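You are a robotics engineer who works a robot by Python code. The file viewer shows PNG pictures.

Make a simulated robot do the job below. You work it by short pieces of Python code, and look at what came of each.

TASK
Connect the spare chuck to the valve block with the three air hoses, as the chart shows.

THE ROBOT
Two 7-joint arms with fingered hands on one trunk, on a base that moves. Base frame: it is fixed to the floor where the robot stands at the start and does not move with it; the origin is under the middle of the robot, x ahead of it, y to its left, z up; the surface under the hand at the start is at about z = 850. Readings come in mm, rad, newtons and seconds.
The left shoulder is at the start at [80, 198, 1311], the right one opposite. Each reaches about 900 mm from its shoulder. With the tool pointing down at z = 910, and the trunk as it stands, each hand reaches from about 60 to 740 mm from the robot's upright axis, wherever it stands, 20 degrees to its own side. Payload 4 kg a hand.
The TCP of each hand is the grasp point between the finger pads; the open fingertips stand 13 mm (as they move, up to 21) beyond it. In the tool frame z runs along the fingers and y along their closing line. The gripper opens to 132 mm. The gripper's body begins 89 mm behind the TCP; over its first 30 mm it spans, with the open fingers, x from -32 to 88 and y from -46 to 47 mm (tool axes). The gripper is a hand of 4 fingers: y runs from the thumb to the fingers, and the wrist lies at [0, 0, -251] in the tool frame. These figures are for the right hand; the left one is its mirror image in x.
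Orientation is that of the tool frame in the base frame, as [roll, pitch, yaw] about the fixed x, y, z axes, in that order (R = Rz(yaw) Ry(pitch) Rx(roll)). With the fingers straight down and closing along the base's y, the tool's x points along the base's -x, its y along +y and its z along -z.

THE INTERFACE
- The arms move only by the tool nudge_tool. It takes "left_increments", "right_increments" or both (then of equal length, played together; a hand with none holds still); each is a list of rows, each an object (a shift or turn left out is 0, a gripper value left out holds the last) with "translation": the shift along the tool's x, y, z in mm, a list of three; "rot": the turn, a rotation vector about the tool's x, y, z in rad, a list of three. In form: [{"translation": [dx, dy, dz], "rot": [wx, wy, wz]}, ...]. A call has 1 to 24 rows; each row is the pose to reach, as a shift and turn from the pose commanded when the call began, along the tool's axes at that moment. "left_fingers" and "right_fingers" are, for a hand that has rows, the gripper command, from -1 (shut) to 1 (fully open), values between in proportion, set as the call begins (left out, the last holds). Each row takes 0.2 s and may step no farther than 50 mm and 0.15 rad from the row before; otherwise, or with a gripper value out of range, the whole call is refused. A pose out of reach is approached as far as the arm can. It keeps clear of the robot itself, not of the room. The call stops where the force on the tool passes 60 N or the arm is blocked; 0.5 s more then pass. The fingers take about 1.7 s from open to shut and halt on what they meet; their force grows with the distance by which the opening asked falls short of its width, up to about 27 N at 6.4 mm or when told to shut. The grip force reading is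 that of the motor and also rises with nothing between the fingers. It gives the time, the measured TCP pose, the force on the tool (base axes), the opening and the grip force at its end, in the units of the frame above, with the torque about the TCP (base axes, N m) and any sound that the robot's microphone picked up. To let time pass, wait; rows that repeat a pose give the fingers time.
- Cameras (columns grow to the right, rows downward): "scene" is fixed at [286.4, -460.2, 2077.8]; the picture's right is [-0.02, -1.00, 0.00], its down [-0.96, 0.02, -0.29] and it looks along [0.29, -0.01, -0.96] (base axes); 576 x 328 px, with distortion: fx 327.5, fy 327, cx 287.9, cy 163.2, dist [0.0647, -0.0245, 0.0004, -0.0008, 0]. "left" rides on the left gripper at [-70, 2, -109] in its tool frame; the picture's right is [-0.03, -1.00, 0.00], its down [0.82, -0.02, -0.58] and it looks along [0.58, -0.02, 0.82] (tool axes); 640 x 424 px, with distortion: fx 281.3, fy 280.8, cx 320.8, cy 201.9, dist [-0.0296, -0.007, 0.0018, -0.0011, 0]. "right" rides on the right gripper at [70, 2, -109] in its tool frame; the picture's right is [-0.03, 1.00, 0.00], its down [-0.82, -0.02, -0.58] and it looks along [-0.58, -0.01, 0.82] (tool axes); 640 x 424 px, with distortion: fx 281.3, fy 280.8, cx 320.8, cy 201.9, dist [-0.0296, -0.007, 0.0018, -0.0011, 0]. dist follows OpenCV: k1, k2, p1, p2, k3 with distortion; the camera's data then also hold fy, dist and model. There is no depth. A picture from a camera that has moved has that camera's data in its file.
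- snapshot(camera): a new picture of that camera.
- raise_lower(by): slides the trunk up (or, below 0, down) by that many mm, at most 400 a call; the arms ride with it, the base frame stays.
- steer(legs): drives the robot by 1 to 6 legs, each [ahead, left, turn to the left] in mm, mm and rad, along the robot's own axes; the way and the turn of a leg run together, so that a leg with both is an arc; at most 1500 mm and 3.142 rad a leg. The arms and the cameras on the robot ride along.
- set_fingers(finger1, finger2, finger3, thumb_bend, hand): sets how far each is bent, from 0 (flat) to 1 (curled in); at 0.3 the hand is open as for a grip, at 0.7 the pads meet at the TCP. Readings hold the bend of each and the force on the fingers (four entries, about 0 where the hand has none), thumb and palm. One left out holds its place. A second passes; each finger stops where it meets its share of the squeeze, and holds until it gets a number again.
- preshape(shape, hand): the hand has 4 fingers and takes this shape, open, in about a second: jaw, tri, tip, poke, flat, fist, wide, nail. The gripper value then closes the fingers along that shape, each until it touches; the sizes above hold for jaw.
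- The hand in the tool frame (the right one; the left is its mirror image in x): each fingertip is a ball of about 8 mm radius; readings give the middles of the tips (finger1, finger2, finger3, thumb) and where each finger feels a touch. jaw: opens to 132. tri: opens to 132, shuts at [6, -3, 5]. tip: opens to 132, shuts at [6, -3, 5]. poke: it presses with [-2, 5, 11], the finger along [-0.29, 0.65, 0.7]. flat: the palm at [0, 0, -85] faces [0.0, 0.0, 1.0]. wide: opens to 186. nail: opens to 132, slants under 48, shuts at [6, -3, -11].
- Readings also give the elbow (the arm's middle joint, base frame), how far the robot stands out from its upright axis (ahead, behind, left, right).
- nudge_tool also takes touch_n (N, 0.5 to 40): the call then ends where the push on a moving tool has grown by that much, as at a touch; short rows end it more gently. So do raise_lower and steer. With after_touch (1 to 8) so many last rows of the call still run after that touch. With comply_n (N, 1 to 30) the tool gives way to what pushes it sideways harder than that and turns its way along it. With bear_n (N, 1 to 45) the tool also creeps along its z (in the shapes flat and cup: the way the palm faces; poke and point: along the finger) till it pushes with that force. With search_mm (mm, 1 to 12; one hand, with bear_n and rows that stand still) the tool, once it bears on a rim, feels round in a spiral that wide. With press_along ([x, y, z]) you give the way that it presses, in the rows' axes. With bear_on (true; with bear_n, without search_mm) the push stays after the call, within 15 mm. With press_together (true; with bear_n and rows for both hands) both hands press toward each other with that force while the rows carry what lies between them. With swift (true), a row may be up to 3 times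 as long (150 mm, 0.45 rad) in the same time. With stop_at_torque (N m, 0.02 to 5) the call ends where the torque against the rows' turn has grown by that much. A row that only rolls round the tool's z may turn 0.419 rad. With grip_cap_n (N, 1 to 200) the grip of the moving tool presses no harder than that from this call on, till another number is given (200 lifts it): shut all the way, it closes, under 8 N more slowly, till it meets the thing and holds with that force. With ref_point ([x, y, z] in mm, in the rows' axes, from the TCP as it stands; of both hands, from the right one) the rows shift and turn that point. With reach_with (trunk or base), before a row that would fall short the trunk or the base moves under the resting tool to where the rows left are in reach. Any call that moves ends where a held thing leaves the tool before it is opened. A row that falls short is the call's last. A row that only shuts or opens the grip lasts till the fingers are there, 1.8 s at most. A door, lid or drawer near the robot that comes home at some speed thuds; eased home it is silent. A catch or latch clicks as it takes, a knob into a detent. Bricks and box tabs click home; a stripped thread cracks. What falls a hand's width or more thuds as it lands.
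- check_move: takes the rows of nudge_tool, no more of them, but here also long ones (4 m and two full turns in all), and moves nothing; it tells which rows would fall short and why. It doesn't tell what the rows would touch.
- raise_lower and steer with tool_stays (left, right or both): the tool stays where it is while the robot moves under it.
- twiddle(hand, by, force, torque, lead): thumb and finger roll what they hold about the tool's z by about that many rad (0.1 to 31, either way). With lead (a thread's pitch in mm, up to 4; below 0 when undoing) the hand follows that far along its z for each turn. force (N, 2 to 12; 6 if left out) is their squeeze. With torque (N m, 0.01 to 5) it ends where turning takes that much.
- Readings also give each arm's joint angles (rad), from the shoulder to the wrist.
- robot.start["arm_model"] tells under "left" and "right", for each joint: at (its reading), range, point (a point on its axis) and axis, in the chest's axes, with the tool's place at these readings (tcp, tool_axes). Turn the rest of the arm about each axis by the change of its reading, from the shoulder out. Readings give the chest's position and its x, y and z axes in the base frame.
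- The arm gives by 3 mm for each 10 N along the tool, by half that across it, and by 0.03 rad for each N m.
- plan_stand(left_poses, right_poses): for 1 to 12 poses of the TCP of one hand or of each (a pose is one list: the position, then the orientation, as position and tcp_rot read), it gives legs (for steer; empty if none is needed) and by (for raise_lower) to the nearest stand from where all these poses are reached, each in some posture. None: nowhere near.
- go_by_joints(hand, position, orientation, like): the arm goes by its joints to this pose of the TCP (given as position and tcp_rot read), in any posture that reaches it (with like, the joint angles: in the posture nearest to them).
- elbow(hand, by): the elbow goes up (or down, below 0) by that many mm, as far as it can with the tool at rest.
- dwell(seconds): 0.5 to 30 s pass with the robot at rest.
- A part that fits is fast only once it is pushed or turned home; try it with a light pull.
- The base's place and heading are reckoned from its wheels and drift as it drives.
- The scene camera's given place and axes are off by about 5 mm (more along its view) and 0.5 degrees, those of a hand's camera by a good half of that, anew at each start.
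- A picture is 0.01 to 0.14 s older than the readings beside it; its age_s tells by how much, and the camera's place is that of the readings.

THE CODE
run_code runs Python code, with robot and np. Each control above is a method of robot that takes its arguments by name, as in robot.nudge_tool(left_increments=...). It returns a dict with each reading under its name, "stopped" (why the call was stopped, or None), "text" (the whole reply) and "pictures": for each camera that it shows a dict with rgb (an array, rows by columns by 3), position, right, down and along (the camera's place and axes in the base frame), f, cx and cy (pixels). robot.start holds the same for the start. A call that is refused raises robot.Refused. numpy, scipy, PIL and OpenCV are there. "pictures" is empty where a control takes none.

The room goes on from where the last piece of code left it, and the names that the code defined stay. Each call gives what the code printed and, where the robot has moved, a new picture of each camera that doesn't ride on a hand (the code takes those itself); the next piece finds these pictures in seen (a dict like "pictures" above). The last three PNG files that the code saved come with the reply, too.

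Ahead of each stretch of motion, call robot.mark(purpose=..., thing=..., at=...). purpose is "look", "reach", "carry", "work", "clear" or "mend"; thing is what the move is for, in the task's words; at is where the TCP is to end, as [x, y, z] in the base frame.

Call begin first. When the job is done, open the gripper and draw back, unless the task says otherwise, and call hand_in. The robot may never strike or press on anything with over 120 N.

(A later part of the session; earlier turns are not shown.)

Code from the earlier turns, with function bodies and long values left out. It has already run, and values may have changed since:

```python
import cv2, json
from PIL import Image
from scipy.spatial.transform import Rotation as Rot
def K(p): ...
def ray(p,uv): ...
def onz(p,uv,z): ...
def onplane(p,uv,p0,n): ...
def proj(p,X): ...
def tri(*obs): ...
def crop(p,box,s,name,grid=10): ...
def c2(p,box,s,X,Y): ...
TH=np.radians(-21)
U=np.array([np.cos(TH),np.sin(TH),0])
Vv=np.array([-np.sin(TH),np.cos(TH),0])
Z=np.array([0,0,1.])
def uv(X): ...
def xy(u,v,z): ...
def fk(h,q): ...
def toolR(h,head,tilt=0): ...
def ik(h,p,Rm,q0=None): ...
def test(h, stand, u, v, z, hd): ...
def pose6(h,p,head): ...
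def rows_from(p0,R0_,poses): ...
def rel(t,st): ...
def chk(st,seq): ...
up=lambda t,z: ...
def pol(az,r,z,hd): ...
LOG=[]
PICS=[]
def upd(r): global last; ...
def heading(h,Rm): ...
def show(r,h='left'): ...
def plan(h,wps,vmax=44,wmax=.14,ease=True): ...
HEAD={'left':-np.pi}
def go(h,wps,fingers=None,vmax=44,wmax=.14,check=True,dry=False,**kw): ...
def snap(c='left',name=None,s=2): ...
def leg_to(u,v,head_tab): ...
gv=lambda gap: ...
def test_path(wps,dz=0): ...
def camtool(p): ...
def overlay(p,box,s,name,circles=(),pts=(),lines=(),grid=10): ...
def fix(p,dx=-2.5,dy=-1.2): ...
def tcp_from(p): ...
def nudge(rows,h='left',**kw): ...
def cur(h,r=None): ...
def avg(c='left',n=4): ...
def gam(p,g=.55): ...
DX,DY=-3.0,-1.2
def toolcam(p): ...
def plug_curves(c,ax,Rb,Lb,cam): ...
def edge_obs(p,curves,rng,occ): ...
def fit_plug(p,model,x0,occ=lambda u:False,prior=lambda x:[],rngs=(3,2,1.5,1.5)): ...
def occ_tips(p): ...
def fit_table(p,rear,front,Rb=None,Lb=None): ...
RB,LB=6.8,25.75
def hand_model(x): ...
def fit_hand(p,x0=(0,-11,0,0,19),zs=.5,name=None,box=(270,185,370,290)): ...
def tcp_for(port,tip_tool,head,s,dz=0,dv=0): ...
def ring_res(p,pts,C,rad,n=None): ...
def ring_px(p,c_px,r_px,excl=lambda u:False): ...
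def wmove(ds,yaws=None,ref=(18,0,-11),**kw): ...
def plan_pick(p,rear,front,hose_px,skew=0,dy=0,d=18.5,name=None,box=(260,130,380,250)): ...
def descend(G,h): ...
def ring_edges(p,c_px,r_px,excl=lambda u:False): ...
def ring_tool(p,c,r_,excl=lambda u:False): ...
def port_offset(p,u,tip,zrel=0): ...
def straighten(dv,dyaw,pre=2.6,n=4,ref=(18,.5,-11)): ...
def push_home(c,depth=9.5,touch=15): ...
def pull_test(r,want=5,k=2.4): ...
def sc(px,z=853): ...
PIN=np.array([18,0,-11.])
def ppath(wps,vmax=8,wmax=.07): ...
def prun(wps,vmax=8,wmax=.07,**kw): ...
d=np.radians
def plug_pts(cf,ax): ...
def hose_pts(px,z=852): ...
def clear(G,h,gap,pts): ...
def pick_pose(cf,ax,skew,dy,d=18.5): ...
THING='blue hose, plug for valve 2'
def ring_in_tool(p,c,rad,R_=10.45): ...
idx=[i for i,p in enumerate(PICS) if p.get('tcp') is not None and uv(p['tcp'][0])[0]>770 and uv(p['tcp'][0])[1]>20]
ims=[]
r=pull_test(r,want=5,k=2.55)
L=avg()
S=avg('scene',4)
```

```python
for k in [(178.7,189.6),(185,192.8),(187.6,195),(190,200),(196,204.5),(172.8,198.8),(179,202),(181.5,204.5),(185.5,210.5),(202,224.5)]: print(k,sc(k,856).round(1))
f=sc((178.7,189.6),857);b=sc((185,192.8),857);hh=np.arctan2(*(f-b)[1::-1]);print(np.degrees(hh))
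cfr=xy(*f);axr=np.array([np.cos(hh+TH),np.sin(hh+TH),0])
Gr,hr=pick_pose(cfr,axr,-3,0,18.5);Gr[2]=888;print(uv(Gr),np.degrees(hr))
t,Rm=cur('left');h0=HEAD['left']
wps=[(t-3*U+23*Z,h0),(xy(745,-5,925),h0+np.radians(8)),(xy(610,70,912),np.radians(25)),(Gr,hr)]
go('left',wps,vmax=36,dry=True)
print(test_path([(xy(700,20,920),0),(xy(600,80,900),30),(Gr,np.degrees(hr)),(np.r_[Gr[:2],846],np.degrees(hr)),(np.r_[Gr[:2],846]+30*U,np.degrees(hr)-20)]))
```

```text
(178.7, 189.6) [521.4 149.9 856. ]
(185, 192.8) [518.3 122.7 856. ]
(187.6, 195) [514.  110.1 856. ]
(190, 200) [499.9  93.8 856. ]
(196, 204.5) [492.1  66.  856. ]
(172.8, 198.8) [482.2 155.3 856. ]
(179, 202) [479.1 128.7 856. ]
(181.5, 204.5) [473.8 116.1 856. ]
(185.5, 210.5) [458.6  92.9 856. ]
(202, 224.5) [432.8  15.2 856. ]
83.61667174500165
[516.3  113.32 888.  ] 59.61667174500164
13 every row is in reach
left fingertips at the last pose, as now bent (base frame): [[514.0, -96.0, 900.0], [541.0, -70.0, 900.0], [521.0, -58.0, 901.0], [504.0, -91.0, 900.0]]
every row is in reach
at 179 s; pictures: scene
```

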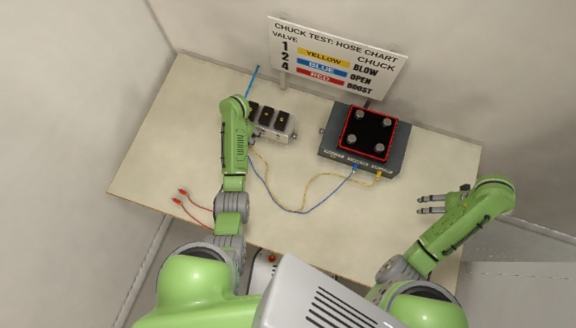

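```python
t,Rm=cur('left')
robot.mark(purpose='clear',thing=THING,at=(t+22*Z).tolist())
r=wmove([1.3*U-.4*Z-.5*Vv]*3+[U+3*Z-.5*Vv],left_fingers=gv(23))
t,Rm=cur('left');h0=HEAD['left']
THING='red hose, plug for BOOST'
robot.mark(purpose='reach',thing=THING,at=Gr.tolist())
r=go('left',[(t-3*U+20*Z,h0),(xy(745,-5,925),h0+np.radians(8)),(xy(610,70,912),np.radians(25)),(Gr,hr)],vmax=36,wmax=.14)
L=avg();crop(L,(220,60,460,260),5,'l.png',20)
```

```text
t 179.9 stopped None pos [ 738.6 -296.6  889.6] uvz [795.83 -12.21 889.6 ] head -23.03 z-axis [-0.001, -0.006, -1.0]
   F [0.0, 0.9, -0.6] T [-0.02, 0.0, -0.04] gap 23.2 grip 0.0 ff [0.0, 0.0, 0.1, 0.0, 0.0, 0.0]
   tips [[-17.7, 20.1, -10.5], [18.7, 19.9, -10.7], [18.1, -20.1, -9.8], [-18.3, -20.1, -11.2]] q [0.176, 0.283, 0.431, 1.112, 2.306, 2.3, 0.337]
    ["left joints allow a turn about the tool's z of: [3.491, -2.618]", 'trunk travel left (down, up): [-774.0, 66.0]', 'robot x, y, heading: [134.2, -470.0, -0.184]', 'chest position: [136.0, -471.0, 1365.4]']
   F uvz [-0.32  0.84 -0.6 ]
t 182.9 stopped None pos [522.1 -78.6 888.7] uvz [515.59 113.72 888.7 ] head 59.87 z-axis [0.007, -0.003, -1.0]
   F [-0.7, -0.1, 0.4] T [0.0, 0.01, 0.02] gap 23.7 grip 0.0 ff [0.1, 0.1, 0.0, 0.0, 0.0, 0.0]
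   tips [[-17.7, 20.1, -10.5], [18.0, 18.7, -10.9], [18.1, -20.1, -9.8], [-18.4, -19.6, -11.6]] q [0.845, -0.202, 0.513, 1.672, 2.077, 2.608, 0.885]
    ["left joints allow a turn about the tool's z of: [4.189, -2.269]", 'trunk travel left (down, up): [-774.0, 66.0]', 'robot x, y, heading: [134.2, -470.1, -0.184]', 'chest position: [133.9, -470.8, 1364.4]']
at 183 s; pictures: scene, l.png
```

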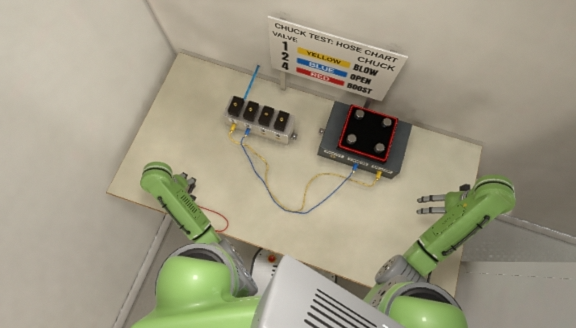

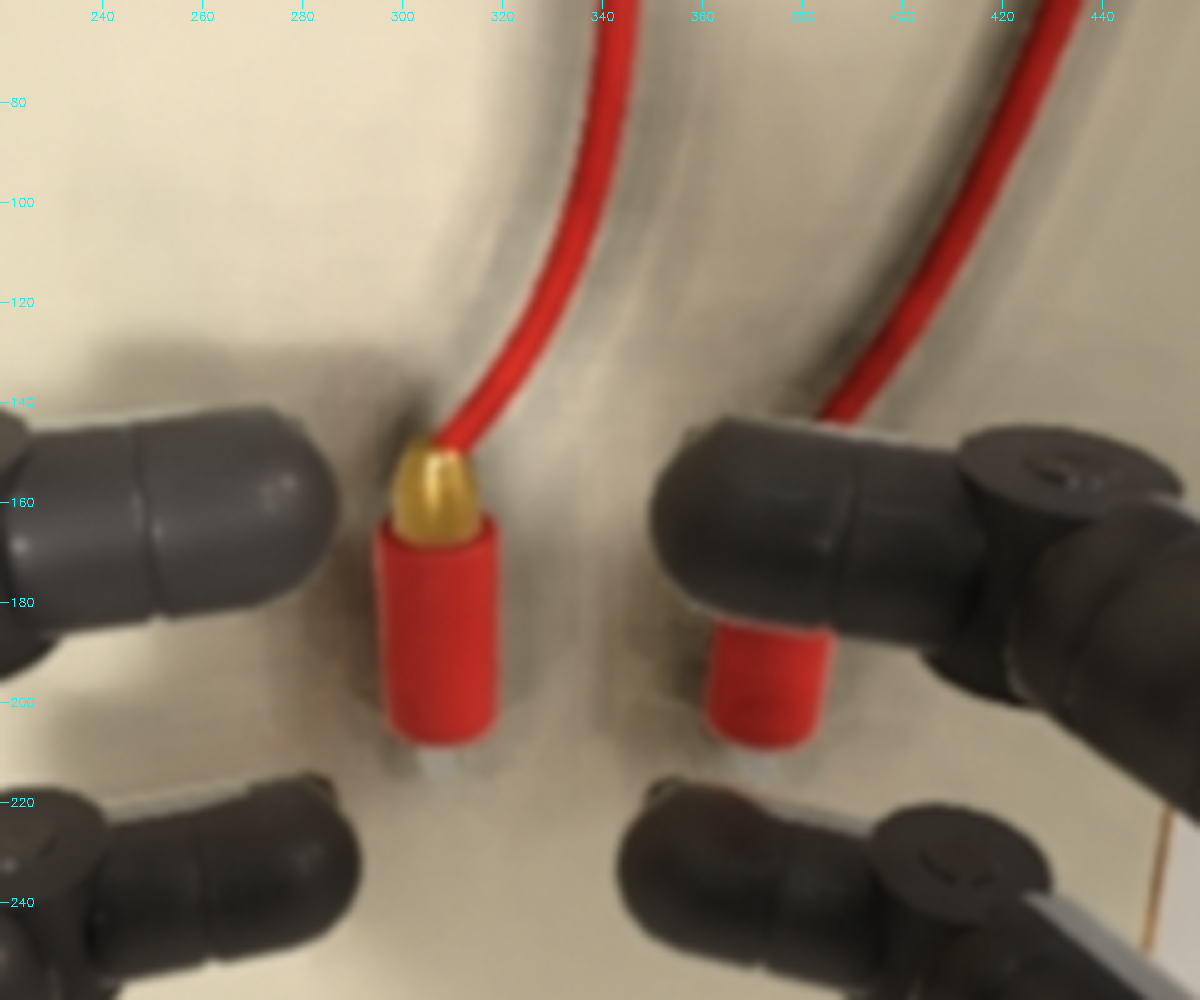

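```python
q=fix(L,DX,DY)
hp=[(311,147),(322,133),(333,113),(340,88),(344,60)]
G,h=plan_pick(L,(307,169.5),(307.5,208.5),hp+[(372,206),(386,142),(410,103)],skew=0,dy=0,name='l.png',box=(280,120,400,230))
x2,e,c,m2=fit_table(L,(307,169.5),(307.5,208.5),RB,LB);cf2,ax2,_,_=m2(x2)
Rn=toolR('left',h)
f1=onz(q,(372,202),856.8);print('other front',uv(f1),Rn.T@(f1-G))
print('edge',uv(onz(q,(453,222),850)),uv(onz(q,(449,250),850)))
```

```text
plug front [526.87 143.27 856.8 ] head 61.4 rms 0.29 G [525.72 -87.09 856.8 ] hand head 61.4
  points in new tool frame [[1.8, -2.6], [-6.3, -8.6], [-17.2, -14.1], [-29.6, -17.2], [-42.2, -18.5], [42.1, -40.6], [-1.3, -43.5], [-22.5, -52.8]]
other front [487.83 148.27 856.8 ] [ 36.27 -39.35   0.  ]
edge [432.77 177.07 850.  ] [431.86 203.97 850.  ]
at 183 s; pictures: l.png
```

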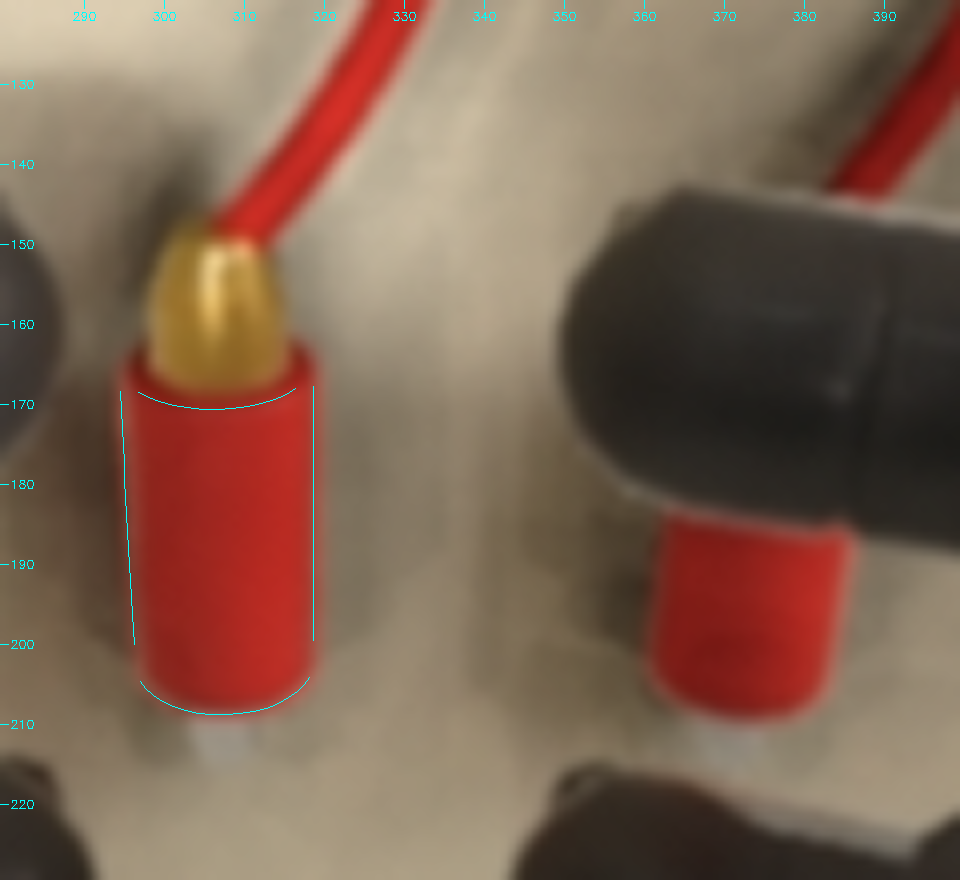

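```python
ex,ey=Rn[:,0].copy(),Rn[:,1].copy()
R2=plug_pts(f1,ax2)+hose_pts([(386,142),(398,124),(410,103),(432,60)])
Pc=cf2-18.5*ax2
for s in (18,22,26,30):
  for rot in (-6,-13):
    a=Rot.from_rotvec(Z*np.radians(rot)).apply(ax2);cf=Pc+s*ey-2*ex+18.5*a
    Gx,hx=pick_pose(cf,a,-14,-1,18.3);print(s,rot,{k:float(v) for k,v in clear(Gx,hx,27,R2).items()})
```

```text
18 -6 {'FL': 0.4, 'FR': 64.1, 'RL': -3.2, 'RR': 59.7}
18 -13 {'FL': 3.0, 'FR': 63.2, 'RL': -7.1, 'RR': 55.4}
22 -6 {'FL': 3.1, 'FR': 68.0, 'RL': -1.6, 'RR': 63.4}
22 -13 {'FL': 6.0, 'FR': 67.1, 'RL': -4.6, 'RR': 59.0}
26 -6 {'FL': 5.8, 'FR': 72.0, 'RL': 0.4, 'RR': 67.1}
26 -13 {'FL': 8.9, 'FR': 71.1, 'RL': -1.8, 'RR': 62.7}
30 -6 {'FL': 8.5, 'FR': 76.0, 'RL': 2.7, 'RR': 70.8}
30 -13 {'FL': 11.8, 'FR': 75.1, 'RL': 0.6, 'RR': 66.4}
at 183 s; pictures: none, as the robot has not moved
```

```python
P0=Pc-1*ex;P0[2]=0
wps=[(P0+2.5*ey+Z*880,h,0),(P0+3.5*ey+Z*870.5,h,0),(P0+9*ey-.5*ex+Z*866,h-d(1),0),(P0+25*ey-4*ex+Z*865.5,h-d(7),0),(P0+41*ey-8.5*ex+Z*865.5,h-d(14),0)]
robot.mark(purpose='work',thing=THING+', slid clear of the other plug',at=(wps[-1][0]-toolR('left',wps[-1][1])@PIN).tolist())
r=prun(wps,vmax=6,touch_n=4)
L=avg();crop(L,(220,60,540,320),4,'l.png',20)
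```

```text
t 186.1 stopped None pos [ 554.  -112.6  851.7] uvz [557.56  93.41 851.7 ] head 47.27 z-axis [-0.001, 0.007, -1.0]
   F [-0.7, -0.8, 0.7] T [-0.06, 0.0, -0.01] gap 23.8 grip 0.0 ff [0.0, 0.1, 0.1, 0.0, 0.0, 0.1]
   tips [[-17.7, 20.1, -10.5], [18.0, 18.7, -10.9], [18.2, -19.3, -11.5], [-18.4, -19.6, -11.6]] q [0.707, -0.14, 0.379, 1.646, 2.218, 2.41, 0.955]
    ["left joints allow a turn about the tool's z of: [4.189, -2.094]", 'trunk travel left (down, up): [-774.0, 66.0]', 'robot x, y, heading: [134.2, -470.1, -0.184]', 'chest position: [134.2, -471.0, 1364.4]']
at 186 s; pictures: scene, l.png
```

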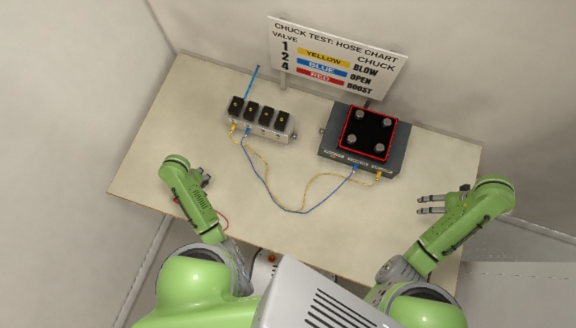

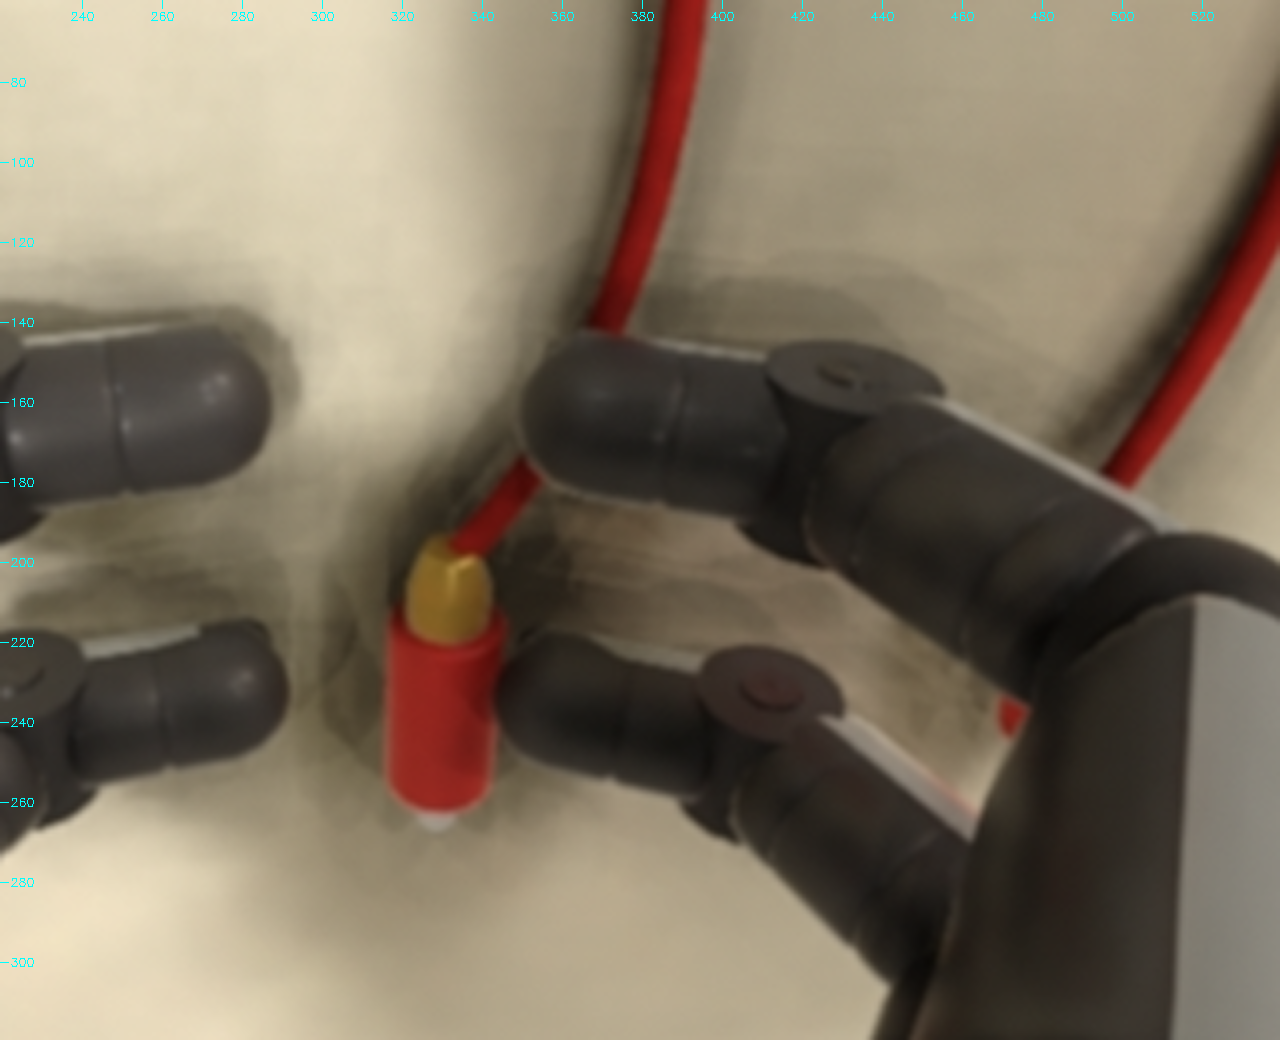

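```python
q=fix(L,DX,DY);print(uv(L['tcp'][0]))
hp=[(336,196),(350,179),(362,160),(372,140),(384,105),(391,62)]
G,h=plan_pick(L,(331,222),(328.5,263),hp,skew=0,dy=0,name='l.png',box=(290,150,400,280))
x2,e,c,m2=fit_table(L,(331,222),(328.5,263),RB,LB);cf2,ax2,_,_=m2(x2)
H=hose_pts(hp[1:])
for sk in (-4,-8,-12):
  for dy in (-3,0):
    for gap in (24,28):
        G,h=pick_pose(cf2,ax2,sk,dy,18.3)
        print(sk,dy,gap,'r2',min(clear(G,h,gap,R2).values()),'hose',min(clear(G,h,gap,H).values()),'own',min(clear(G,h,gap,plug_pts(cf2,ax2)).values()))
```

```text
[555.33  93.86 851.48]
plug front [563.29 129.5  856.8 ] head 47.6 rms 0.36 G [ 547.69 -107.94  856.8 ] hand head 47.6
  points in new tool frame [[3.6, -2.2], [-5.7, -7.9], [-15.1, -12.2], [-24.3, -15.3], [-38.5, -18.0], [-53.5, -18.3]]
-4 -3 24 r2 10.7 hose -1.4 own 2.4
-4 -3 28 r2 9.5 hose 0.2 own 4.4
-4 0 24 r2 8.9 hose 1.0 own 5.4
-4 0 28 r2 7.7 hose 2.6 own 7.4
-8 -3 24 r2 8.2 hose 0.8 own 2.3
-8 -3 28 r2 6.9 hose 2.5 own 4.3
-8 0 24 r2 6.3 hose 3.3 own 5.3
-8 0 28 r2 5.0 hose 5.1 own 7.2
-12 -3 24 r2 6.3 hose 3.1 own 2.1
-12 -3 28 r2 5.0 hose 4.9 own 4.0
-12 0 24 r2 4.4 hose 5.8 own 5.0
-12 0 28 r2 3.1 hose 7.7 own 6.9
at 186 s; pictures: l.png
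```

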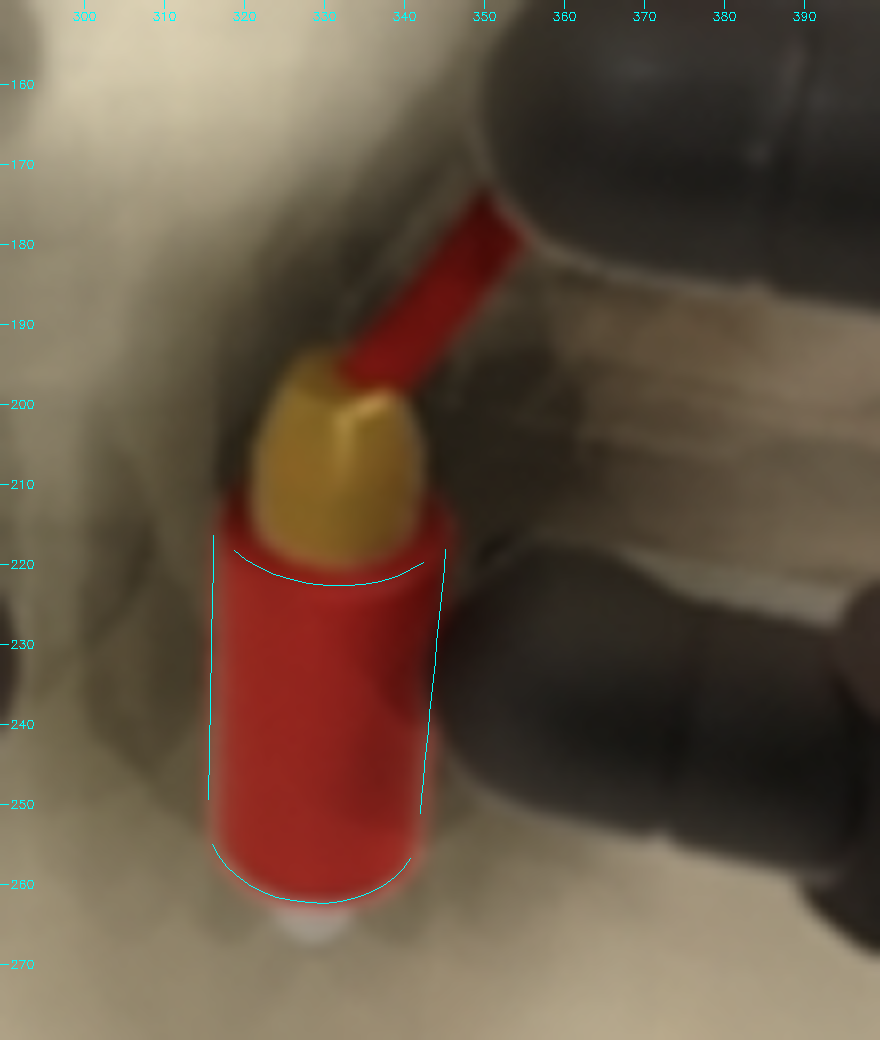

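```python
G,h=pick_pose(cf2,ax2,-10,0,18.3)
robot.mark(purpose='reach',thing=THING,at=np.r_[G[:2],847].tolist())
r=go('left',[(np.r_[G[:2],851.8],h),(np.r_[G[:2],843],h)],vmax=3.5,wmax=.075,touch_n=3)
L=avg();crop(L,(240,120,400,300),5,'l.png',20);x=fit_hand(L,(0,-9.5,-.17,0,18.5),zs=2)
```

```text
t 188.2 stopped stopped in row 7 (left hand): the force on the tool changed by as much as was asked; the commanded pose now lies on the row's line, as far along as the tool got pos [ 548.1 -106.2  847.8] uvz [549.75  97.28 847.8 ] head 37.47 z-axis [-0.004, -0.001, -1.0]
   F [-0.3, 0.7, 0.8] T [0.01, 0.0, 0.03] gap 23.6 grip 0.0 ff [0.0, 0.0, 0.1, 0.0, 0.0, 0.0]
   tips [[-17.7, 20.1, -10.5], [18.0, 18.7, -10.9], [18.2, -19.3, -11.5], [-18.4, -19.6, -11.6]] q [0.735, -0.15, 0.393, 1.628, 2.239, 2.388, 0.773]
    ["left joints allow a turn about the tool's z of: [4.014, -2.269]", 'trunk travel left (down, up): [-774.0, 66.0]', 'robot x, y, heading: [134.2, -470.1, -0.184]', 'chest position: [134.3, -470.9, 1364.4]', "stopped in row 7 (left hand): the force on the tool changed by as much as was asked; the commanded pose now lies on the row's line, as far along as the tool got"]
y,z [  0.41 -13.33] yaw -5.5 pitch 1.8 d 14.99 rms 0.27 {'front': 17, 'rear': 13, 's1': 16, 's2': 16} tip [ 42.36  -1.95 -12.56]
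at 188 s; pictures: scene, l.png
```

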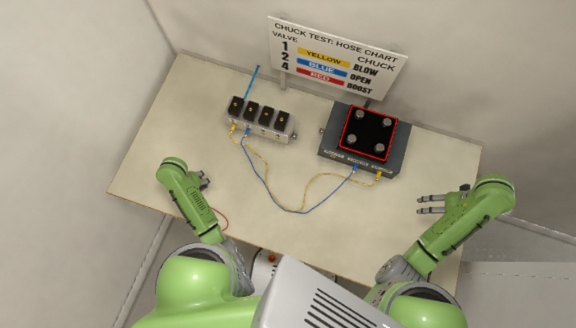

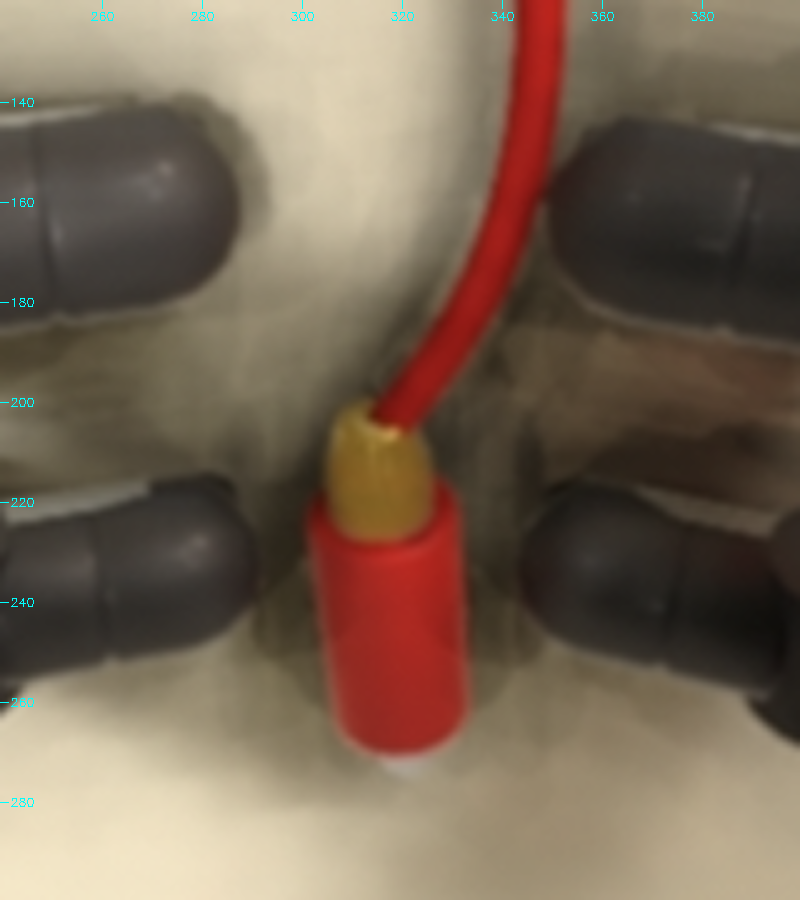

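```python
r=nudge([(0,0,0)]*6,left_fingers=-1,grip_cap_n=5,bear_n=3)
L=avg();x=fit_hand(L,(0,-10.5,-.2,0,18.5),zs=.2,name='l.png')
ff=r['left_finger forces']
if ff[1]>2 and ff[2]>2 and abs(x[0])<3:
    t,Rm=cur('left')
    robot.mark(purpose='carry',thing=THING,at=(t+24*Z).tolist())
    r=nudge([(0,0,-8),(0,0,-16),(0,0,-24)])
    L=avg();x=fit_hand(L,x,zs=.2,name='l2.png')
```

```text
t 190.5 stopped None pos [ 547.4 -106.   847.1] uvz [549.03  97.21 847.1 ] head 37.47 z-axis [-0.004, -0.001, -1.0]
   F [-0.2, 0.3, 3.8] T [-0.02, 0.03, -0.02] gap 4.3 grip 5.2 ff [0.6, 3.7, 3.3, 0.0, 2.7, 0.0]
   tips [[-17.9, 6.2, -10.7], [17.3, 14.2, -10.8], [18.0, -13.5, -11.2], [-17.8, -9.0, -11.2]] q [0.737, -0.148, 0.391, 1.627, 2.241, 2.386, 0.771]
    ['left_mean force: [-0.09, 0.66, 2.86]', 'left_touch: [[-18.0, 6.2, -1.9], [16.4, 8.7, -9.6], [20.1, -7.2, -10.6], [-18.8, -7.8, -3.1]]', 'right_mean force: [0.09, 0.04, -0.06]', "left joints allow a turn about the tool's z of: [4.014, -2.269]", 'trunk travel left (down, up): [-774.0, 66.0]', 'robot x, y, heading: [134.2, -470.1, -0.184]', 'chest position: [133.9, -471.0, 1364.5]']
y,z [  1.   -11.09] yaw -14.8 pitch 0.4 d 18.53 rms 0.36 {'front': 17, 'rear': 10, 's1': 10, 's2': 5} tip [ 45.1   -6.13 -10.9 ]
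t 191.5 stopped None pos [ 548.6 -106.   869.6] uvz [550.15  97.64 869.6 ] head 37.47 z-axis [-0.004, -0.001, -1.0]
   F [-1.3, -0.3, -0.4] T [0.01, -0.01, -0.01] gap 4.2 grip 5.2 ff [0.1, 3.6, 3.1, 0.0, 0.0, 0.0]
   tips [[-17.9, 6.2, -10.7], [17.3, 14.2, -10.8], [18.0, -13.5, -11.2], [-18.3, -8.9, -9.8]] q [0.737, -0.175, 0.464, 1.637, 2.157, 2.501, 0.688]
    ['left_touch: [-, [16.9, 8.2, -10.2], [20.0, -7.0, -9.7], -]', "left joints allow a turn about the tool's z of: [3.84, -2.443]", 'trunk travel left (down, up): [-774.0, 66.0]', 'robot x, y, heading: [134.2, -470.1, -0.184]', 'chest position: [134.1, -470.9, 1364.4]']
y,z [  0.75 -10.62] yaw -15.1 pitch 1.0 d 18.78 rms 0.34 {'front': 17, 'rear': 9, 's1': 10, 's2': 5} tip [ 45.3   -6.62 -10.15]
at 192 s; pictures: scene, l.png, l2.png
```

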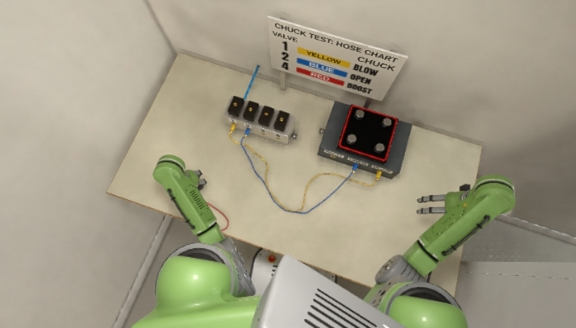

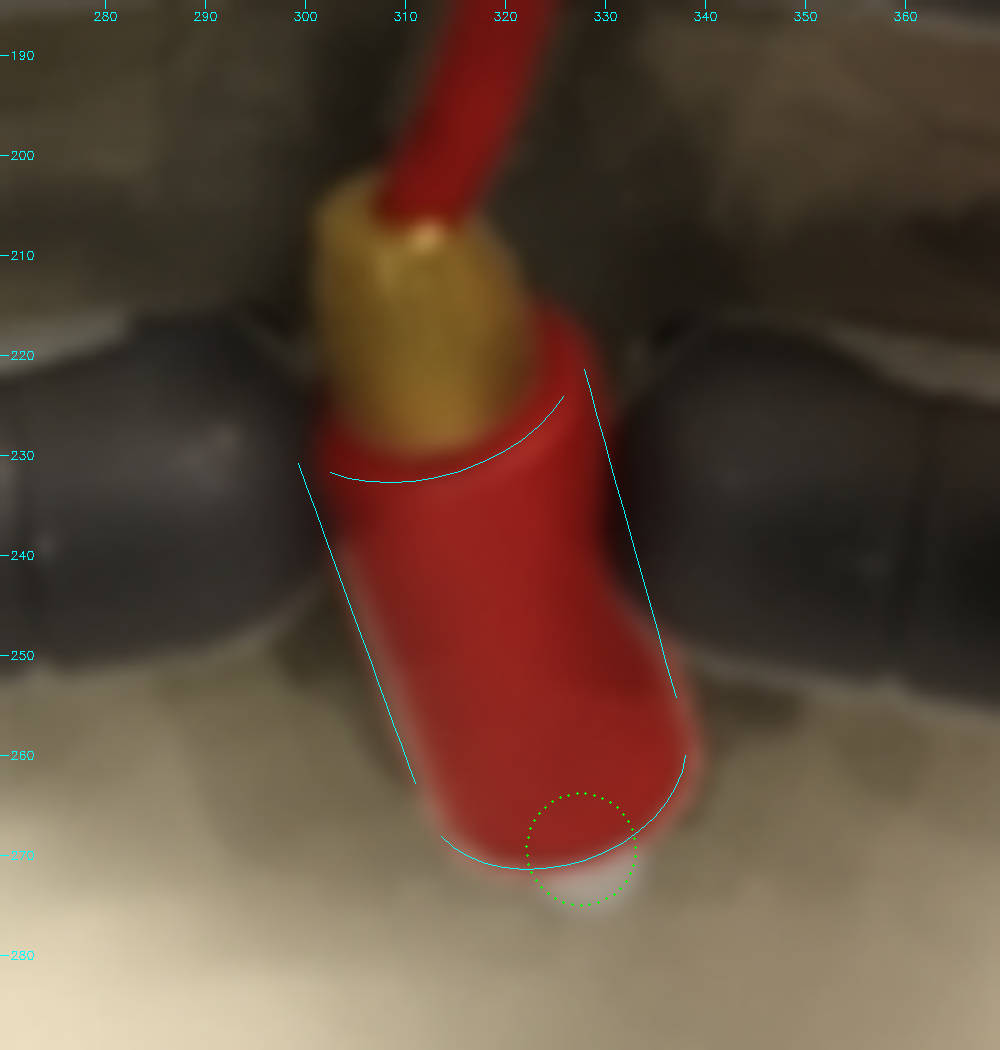

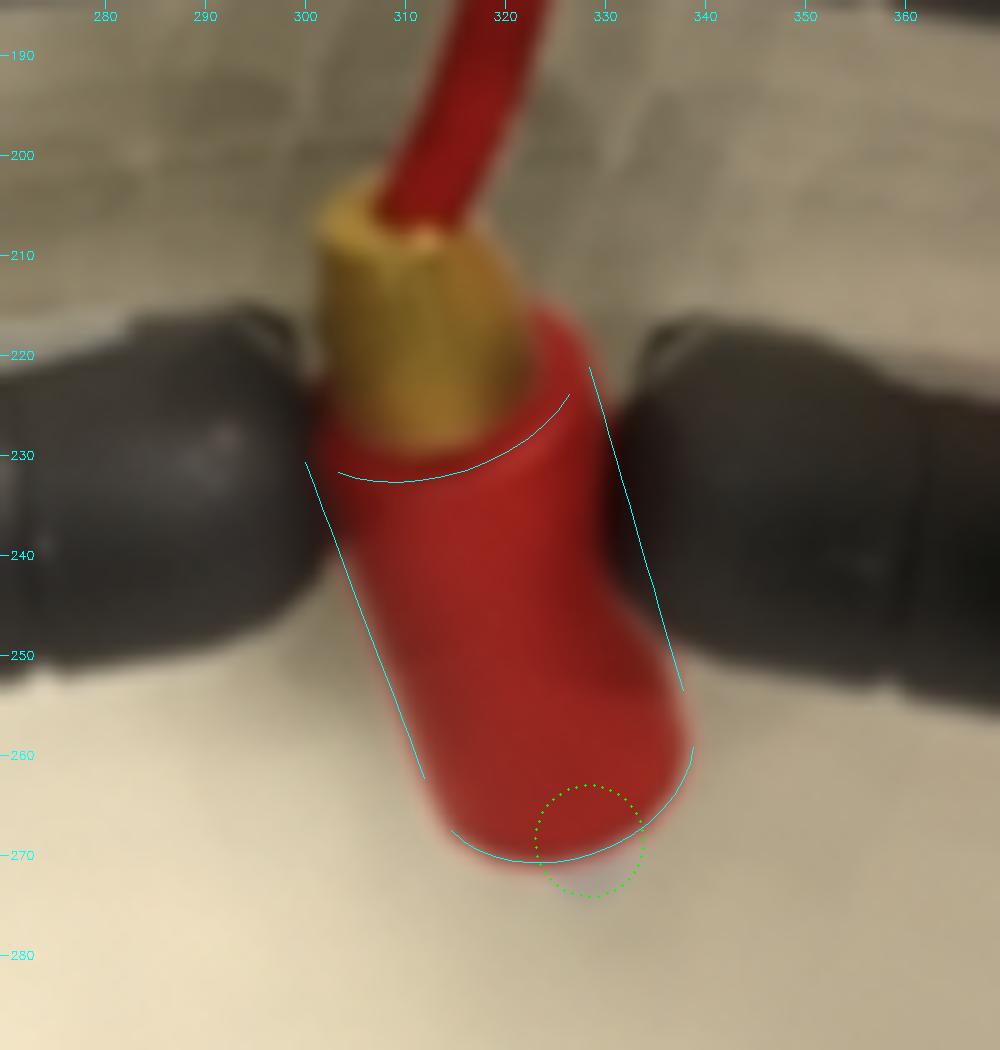

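```python
BOOST=xy(838,-353,895.5)
cf,ax,_,_=hand_model(x);tipT=cf+9.5*ax+[0,1.2,0]
hI=TH-np.radians(7)
Hv=tcp_for(BOOST,tipT,hI,25);Hv[2]=885.3;print(uv(Hv))
robot.mark(purpose='carry',thing=THING,at=Hv.tolist())
wps=[(xy(600,100,898),d(30)),(xy(690,45,912),d(5)),(xy(727,-60,915),d(-15)),(xy(736,-200,910),d(-25)),(xy(746,-325,896),hI),(Hv,hI)]
print(len(plan('left',wps,29,.13)[0]))
r=go('left',wps,fingers=-1,grip_cap_n=10,vmax=29,wmax=.13)
L=avg();x=fit_hand(L,x,zs=.2);crop(L,(200,150,480,400),4,'l.png',20)
S=avg('scene',4);crop(S,(160,110,400,270),5,'s.png',10)
```

```text
[ 767.38 -352.86  885.3 ]
22
t 196.5 stopped None pos [ 592.5 -607.   887.8] uvz [ 770.68 -354.35  887.8 ] head -27.85 z-axis [0.001, 0.004, -1.0]
   F [0.4, 0.5, -0.2] T [-0.01, 0.03, 0.04] gap 4.0 grip 10.1 ff [0.0, 7.4, 6.7, 0.0, 0.0, 0.0]
   tips [[-19.0, 5.1, -11.3], [17.3, 12.9, -10.9], [17.5, -12.0, -11.5], [-17.9, -8.5, -10.7]] q [-0.56, 0.257, 0.314, 1.316, 2.218, 2.414, 0.906]
    ['left_touch: [-, [16.7, 7.2, -11.0], [18.9, -7.7, -11.4], -]', "left joints allow a turn about the tool's z of: [4.014, -2.094]", 'trunk travel left (down, up): [-774.0, 66.0]', 'robot x, y, heading: [134.2, -470.1, -0.184]', 'chest position: [135.0, -472.1, 1364.5]']
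y,z [  0.93 -11.23] yaw -13.0 pitch 0.1 d 19.33 rms 0.44 {'front': 17, 'rear': 6, 's1': 9, 's2': 3} tip [ 46.09  -5.56 -11.19]
at 196 s; pictures: scene, l.png, s.png
```

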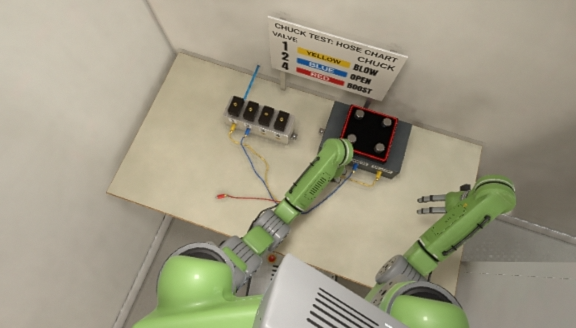

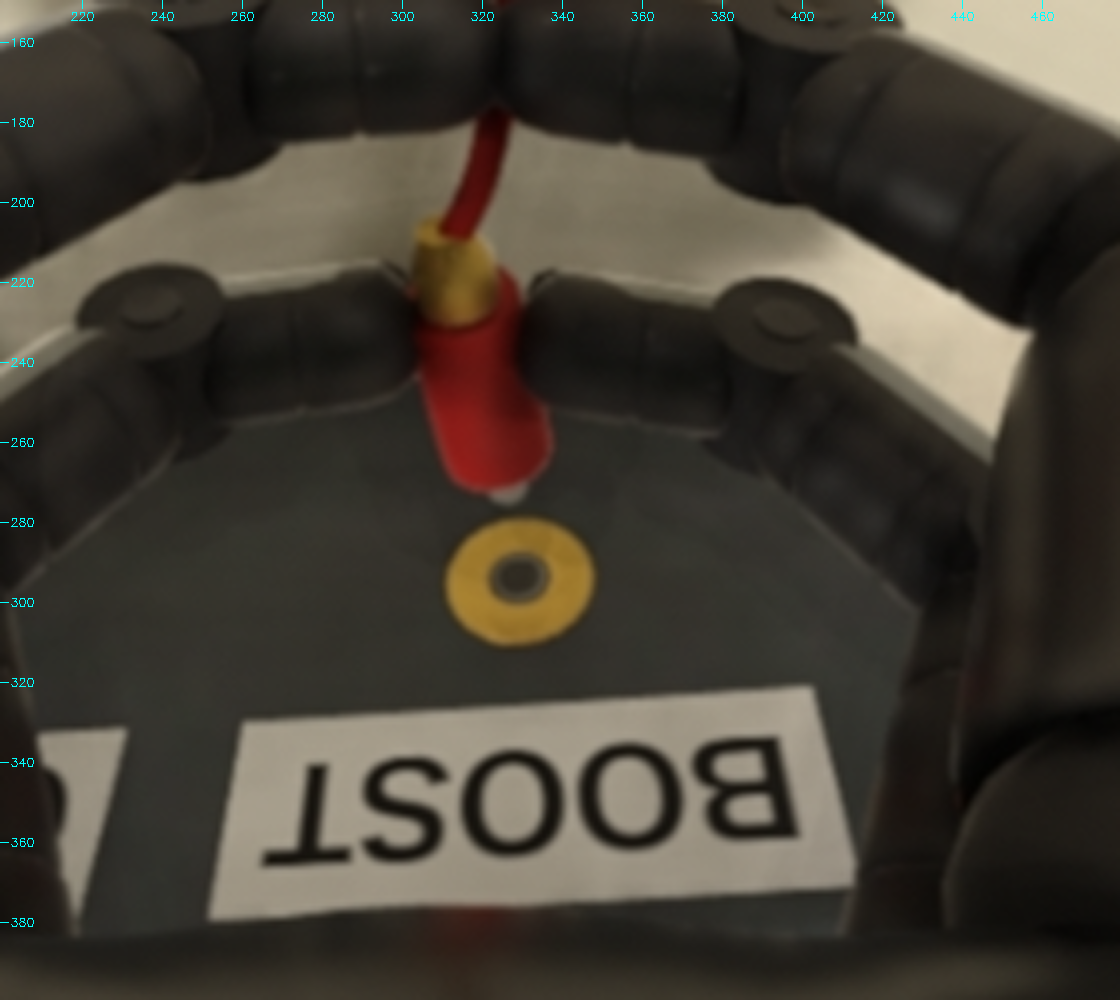

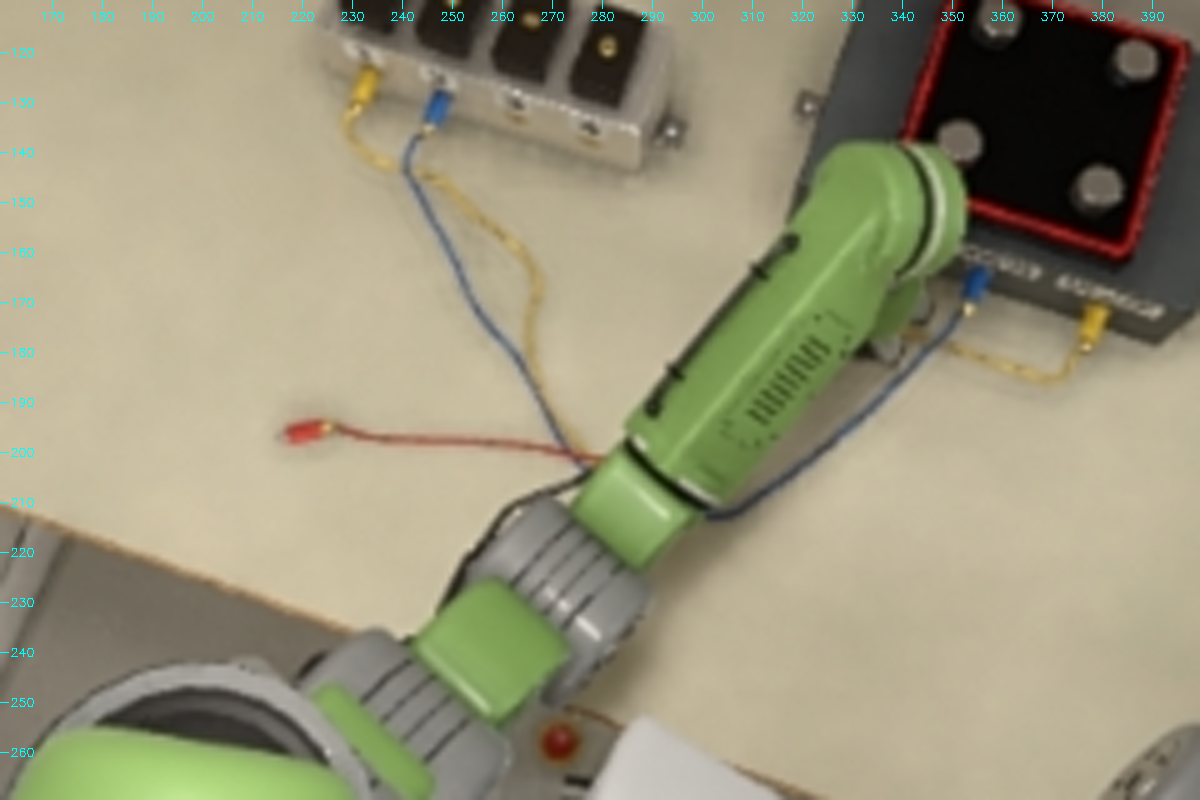

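```python
x=fit_hand(L,x,zs=.2,name='l.png');cf,ax,_,_=hand_model(x);tipT=cf+9.5*ax
u_,k_,e_,n_=ring_px(L,(329.5,294.8),17.5);print(u_,k_,e_,n_)
print('tcp',uv(L['tcp'][0]))
q=fix(L,DX,DY);o_,d_=ray(q,u_);tipW=L['tcp'][0]+L['tcp'][1]@tipT
for R_ in (10.4,10.5,10.6): print(R_,uv(o_+d_/np.linalg.norm(d_)*R_/k_),uv(o_+d_/np.linalg.norm(d_)*R_/k_-tipW))
print('tip',uv(tipW))
```

```text
y,z [  0.94 -11.22] yaw -13.3 pitch -0.3 d 19.44 rms 0.43 {'front': 17, 'rear': 6, 's1': 9, 's2': 3} tip [ 46.17  -5.7  -11.35]
[329.36 294.06] 0.06199071753074127 0.060104020069684516 72
tcp [ 769.62 -351.81  888.71]
10.4 [ 835.26 -352.33  897.89] [19.1  -0.49 -2.11]
10.5 [ 836.56 -352.39  896.94] [20.4  -0.55 -3.07]
10.6 [ 837.86 -352.45  895.98] [21.7  -0.61 -4.02]
tip [ 816.16 -351.84  900.  ]
at 196 s; pictures: l.png
```

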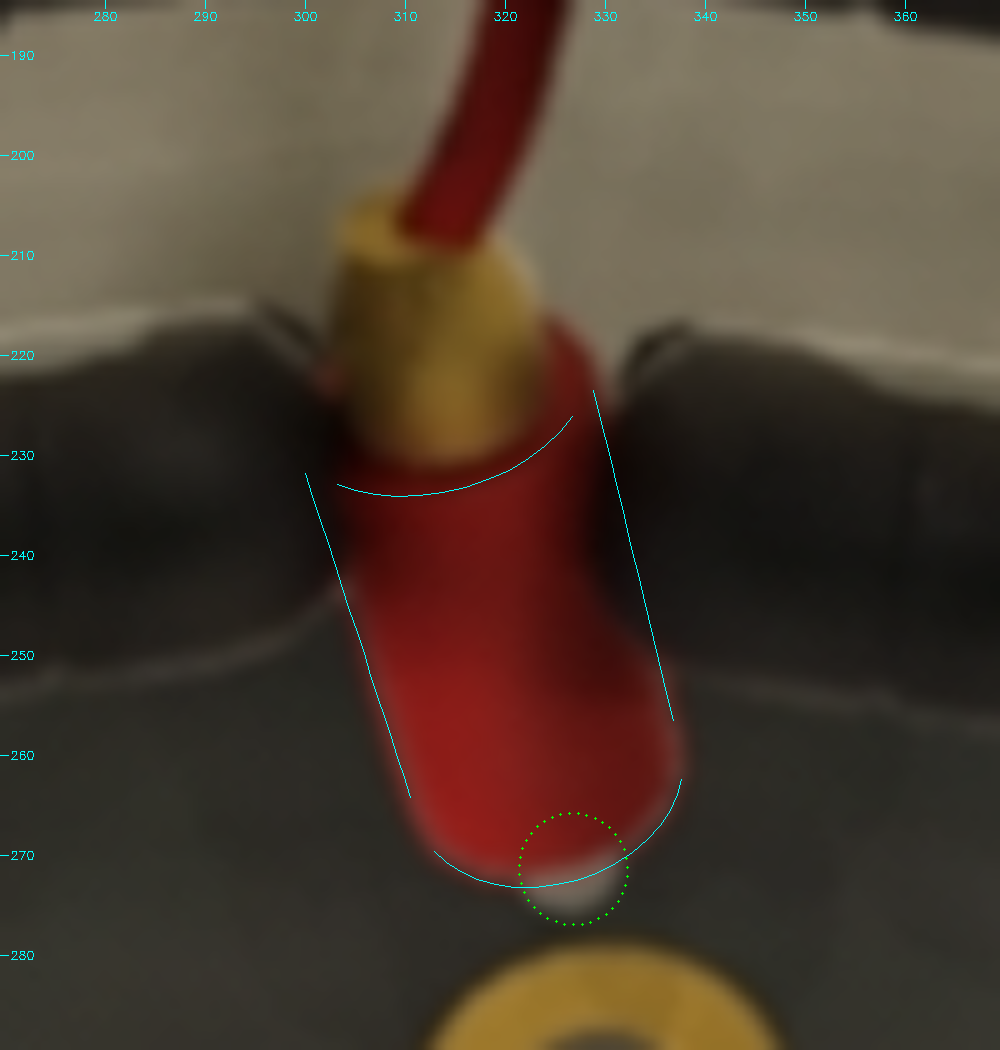

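```python
D=20.6;c=-Vv*0.3-Z*2.5
robot.mark(purpose='carry',thing=THING,at=(cur('left')[0]+U*(D+3)+c).tolist())
r=wmove([c*.6+U*4]+[c+U*s for s in (8.5,13,D-4,D-1.5,D+.3,D+1.9,D+3.4,D+4.9,D+6.4)],touch_n=4)
L=avg();x=fit_hand(L,x,zs=.2);crop(L,(260,190,390,330),8,'l.png',10);print(uv(L['tcp'][0]))
X=ring_in_tool(L,(327,269.5),19.5,10.5)
```

```text
t 199.0 stopped stopped in row 10 (left hand): the force on the tool changed by as much as was asked; the commanded pose now lies on the row's line, as far along as the tool got pos [ 613.7 -615.8  883.7] uvz [ 793.62 -354.97  883.7 ] head -27.85 z-axis [0.002, 0.002, -1.0]
   F [-1.6, 1.3, 0.0] T [-0.03, -0.04, 0.01] gap 3.9 grip 10.3 ff [0.0, 7.7, 8.1, 0.0, 0.0, 0.1]
   tips [[-19.0, 5.1, -11.3], [17.3, 12.9, -10.9], [17.5, -12.0, -11.5], [-17.9, -8.5, -10.7]] q [-0.545, 0.347, 0.26, 1.236, 2.278, 2.33, 0.949]
    ['left_touch: [-, [17.2, 7.6, -10.9], [19.7, -6.8, -10.6], -]', "left joints allow a turn about the tool's z of: [4.014, -2.094]", 'trunk travel left (down, up): [-774.0, 66.0]', 'robot x, y, heading: [134.2, -470.1, -0.184]', 'chest position: [135.2, -472.0, 1364.5]', "stopped in row 10 (left hand): the force on the tool changed by as much as was asked; the commanded pose now lies on the row's line, as far along as the tool got"]
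   F uvz [-1.96  0.64  0.  ]
y,z [  0.99 -11.05] yaw -13.9 pitch -1.8 d 19.46 rms 0.43 {'front': 17, 'rear': 6, 's1': 9, 's2': 3} tip [ 46.1   -5.97 -11.99]
[ 793.26 -353.39  884.25]
[328.  272.2] 0.0703 0.15 44 ring in tool [ 43.7  -5.7 -11.8] half width px
at 199 s; pictures: scene, l.png
```

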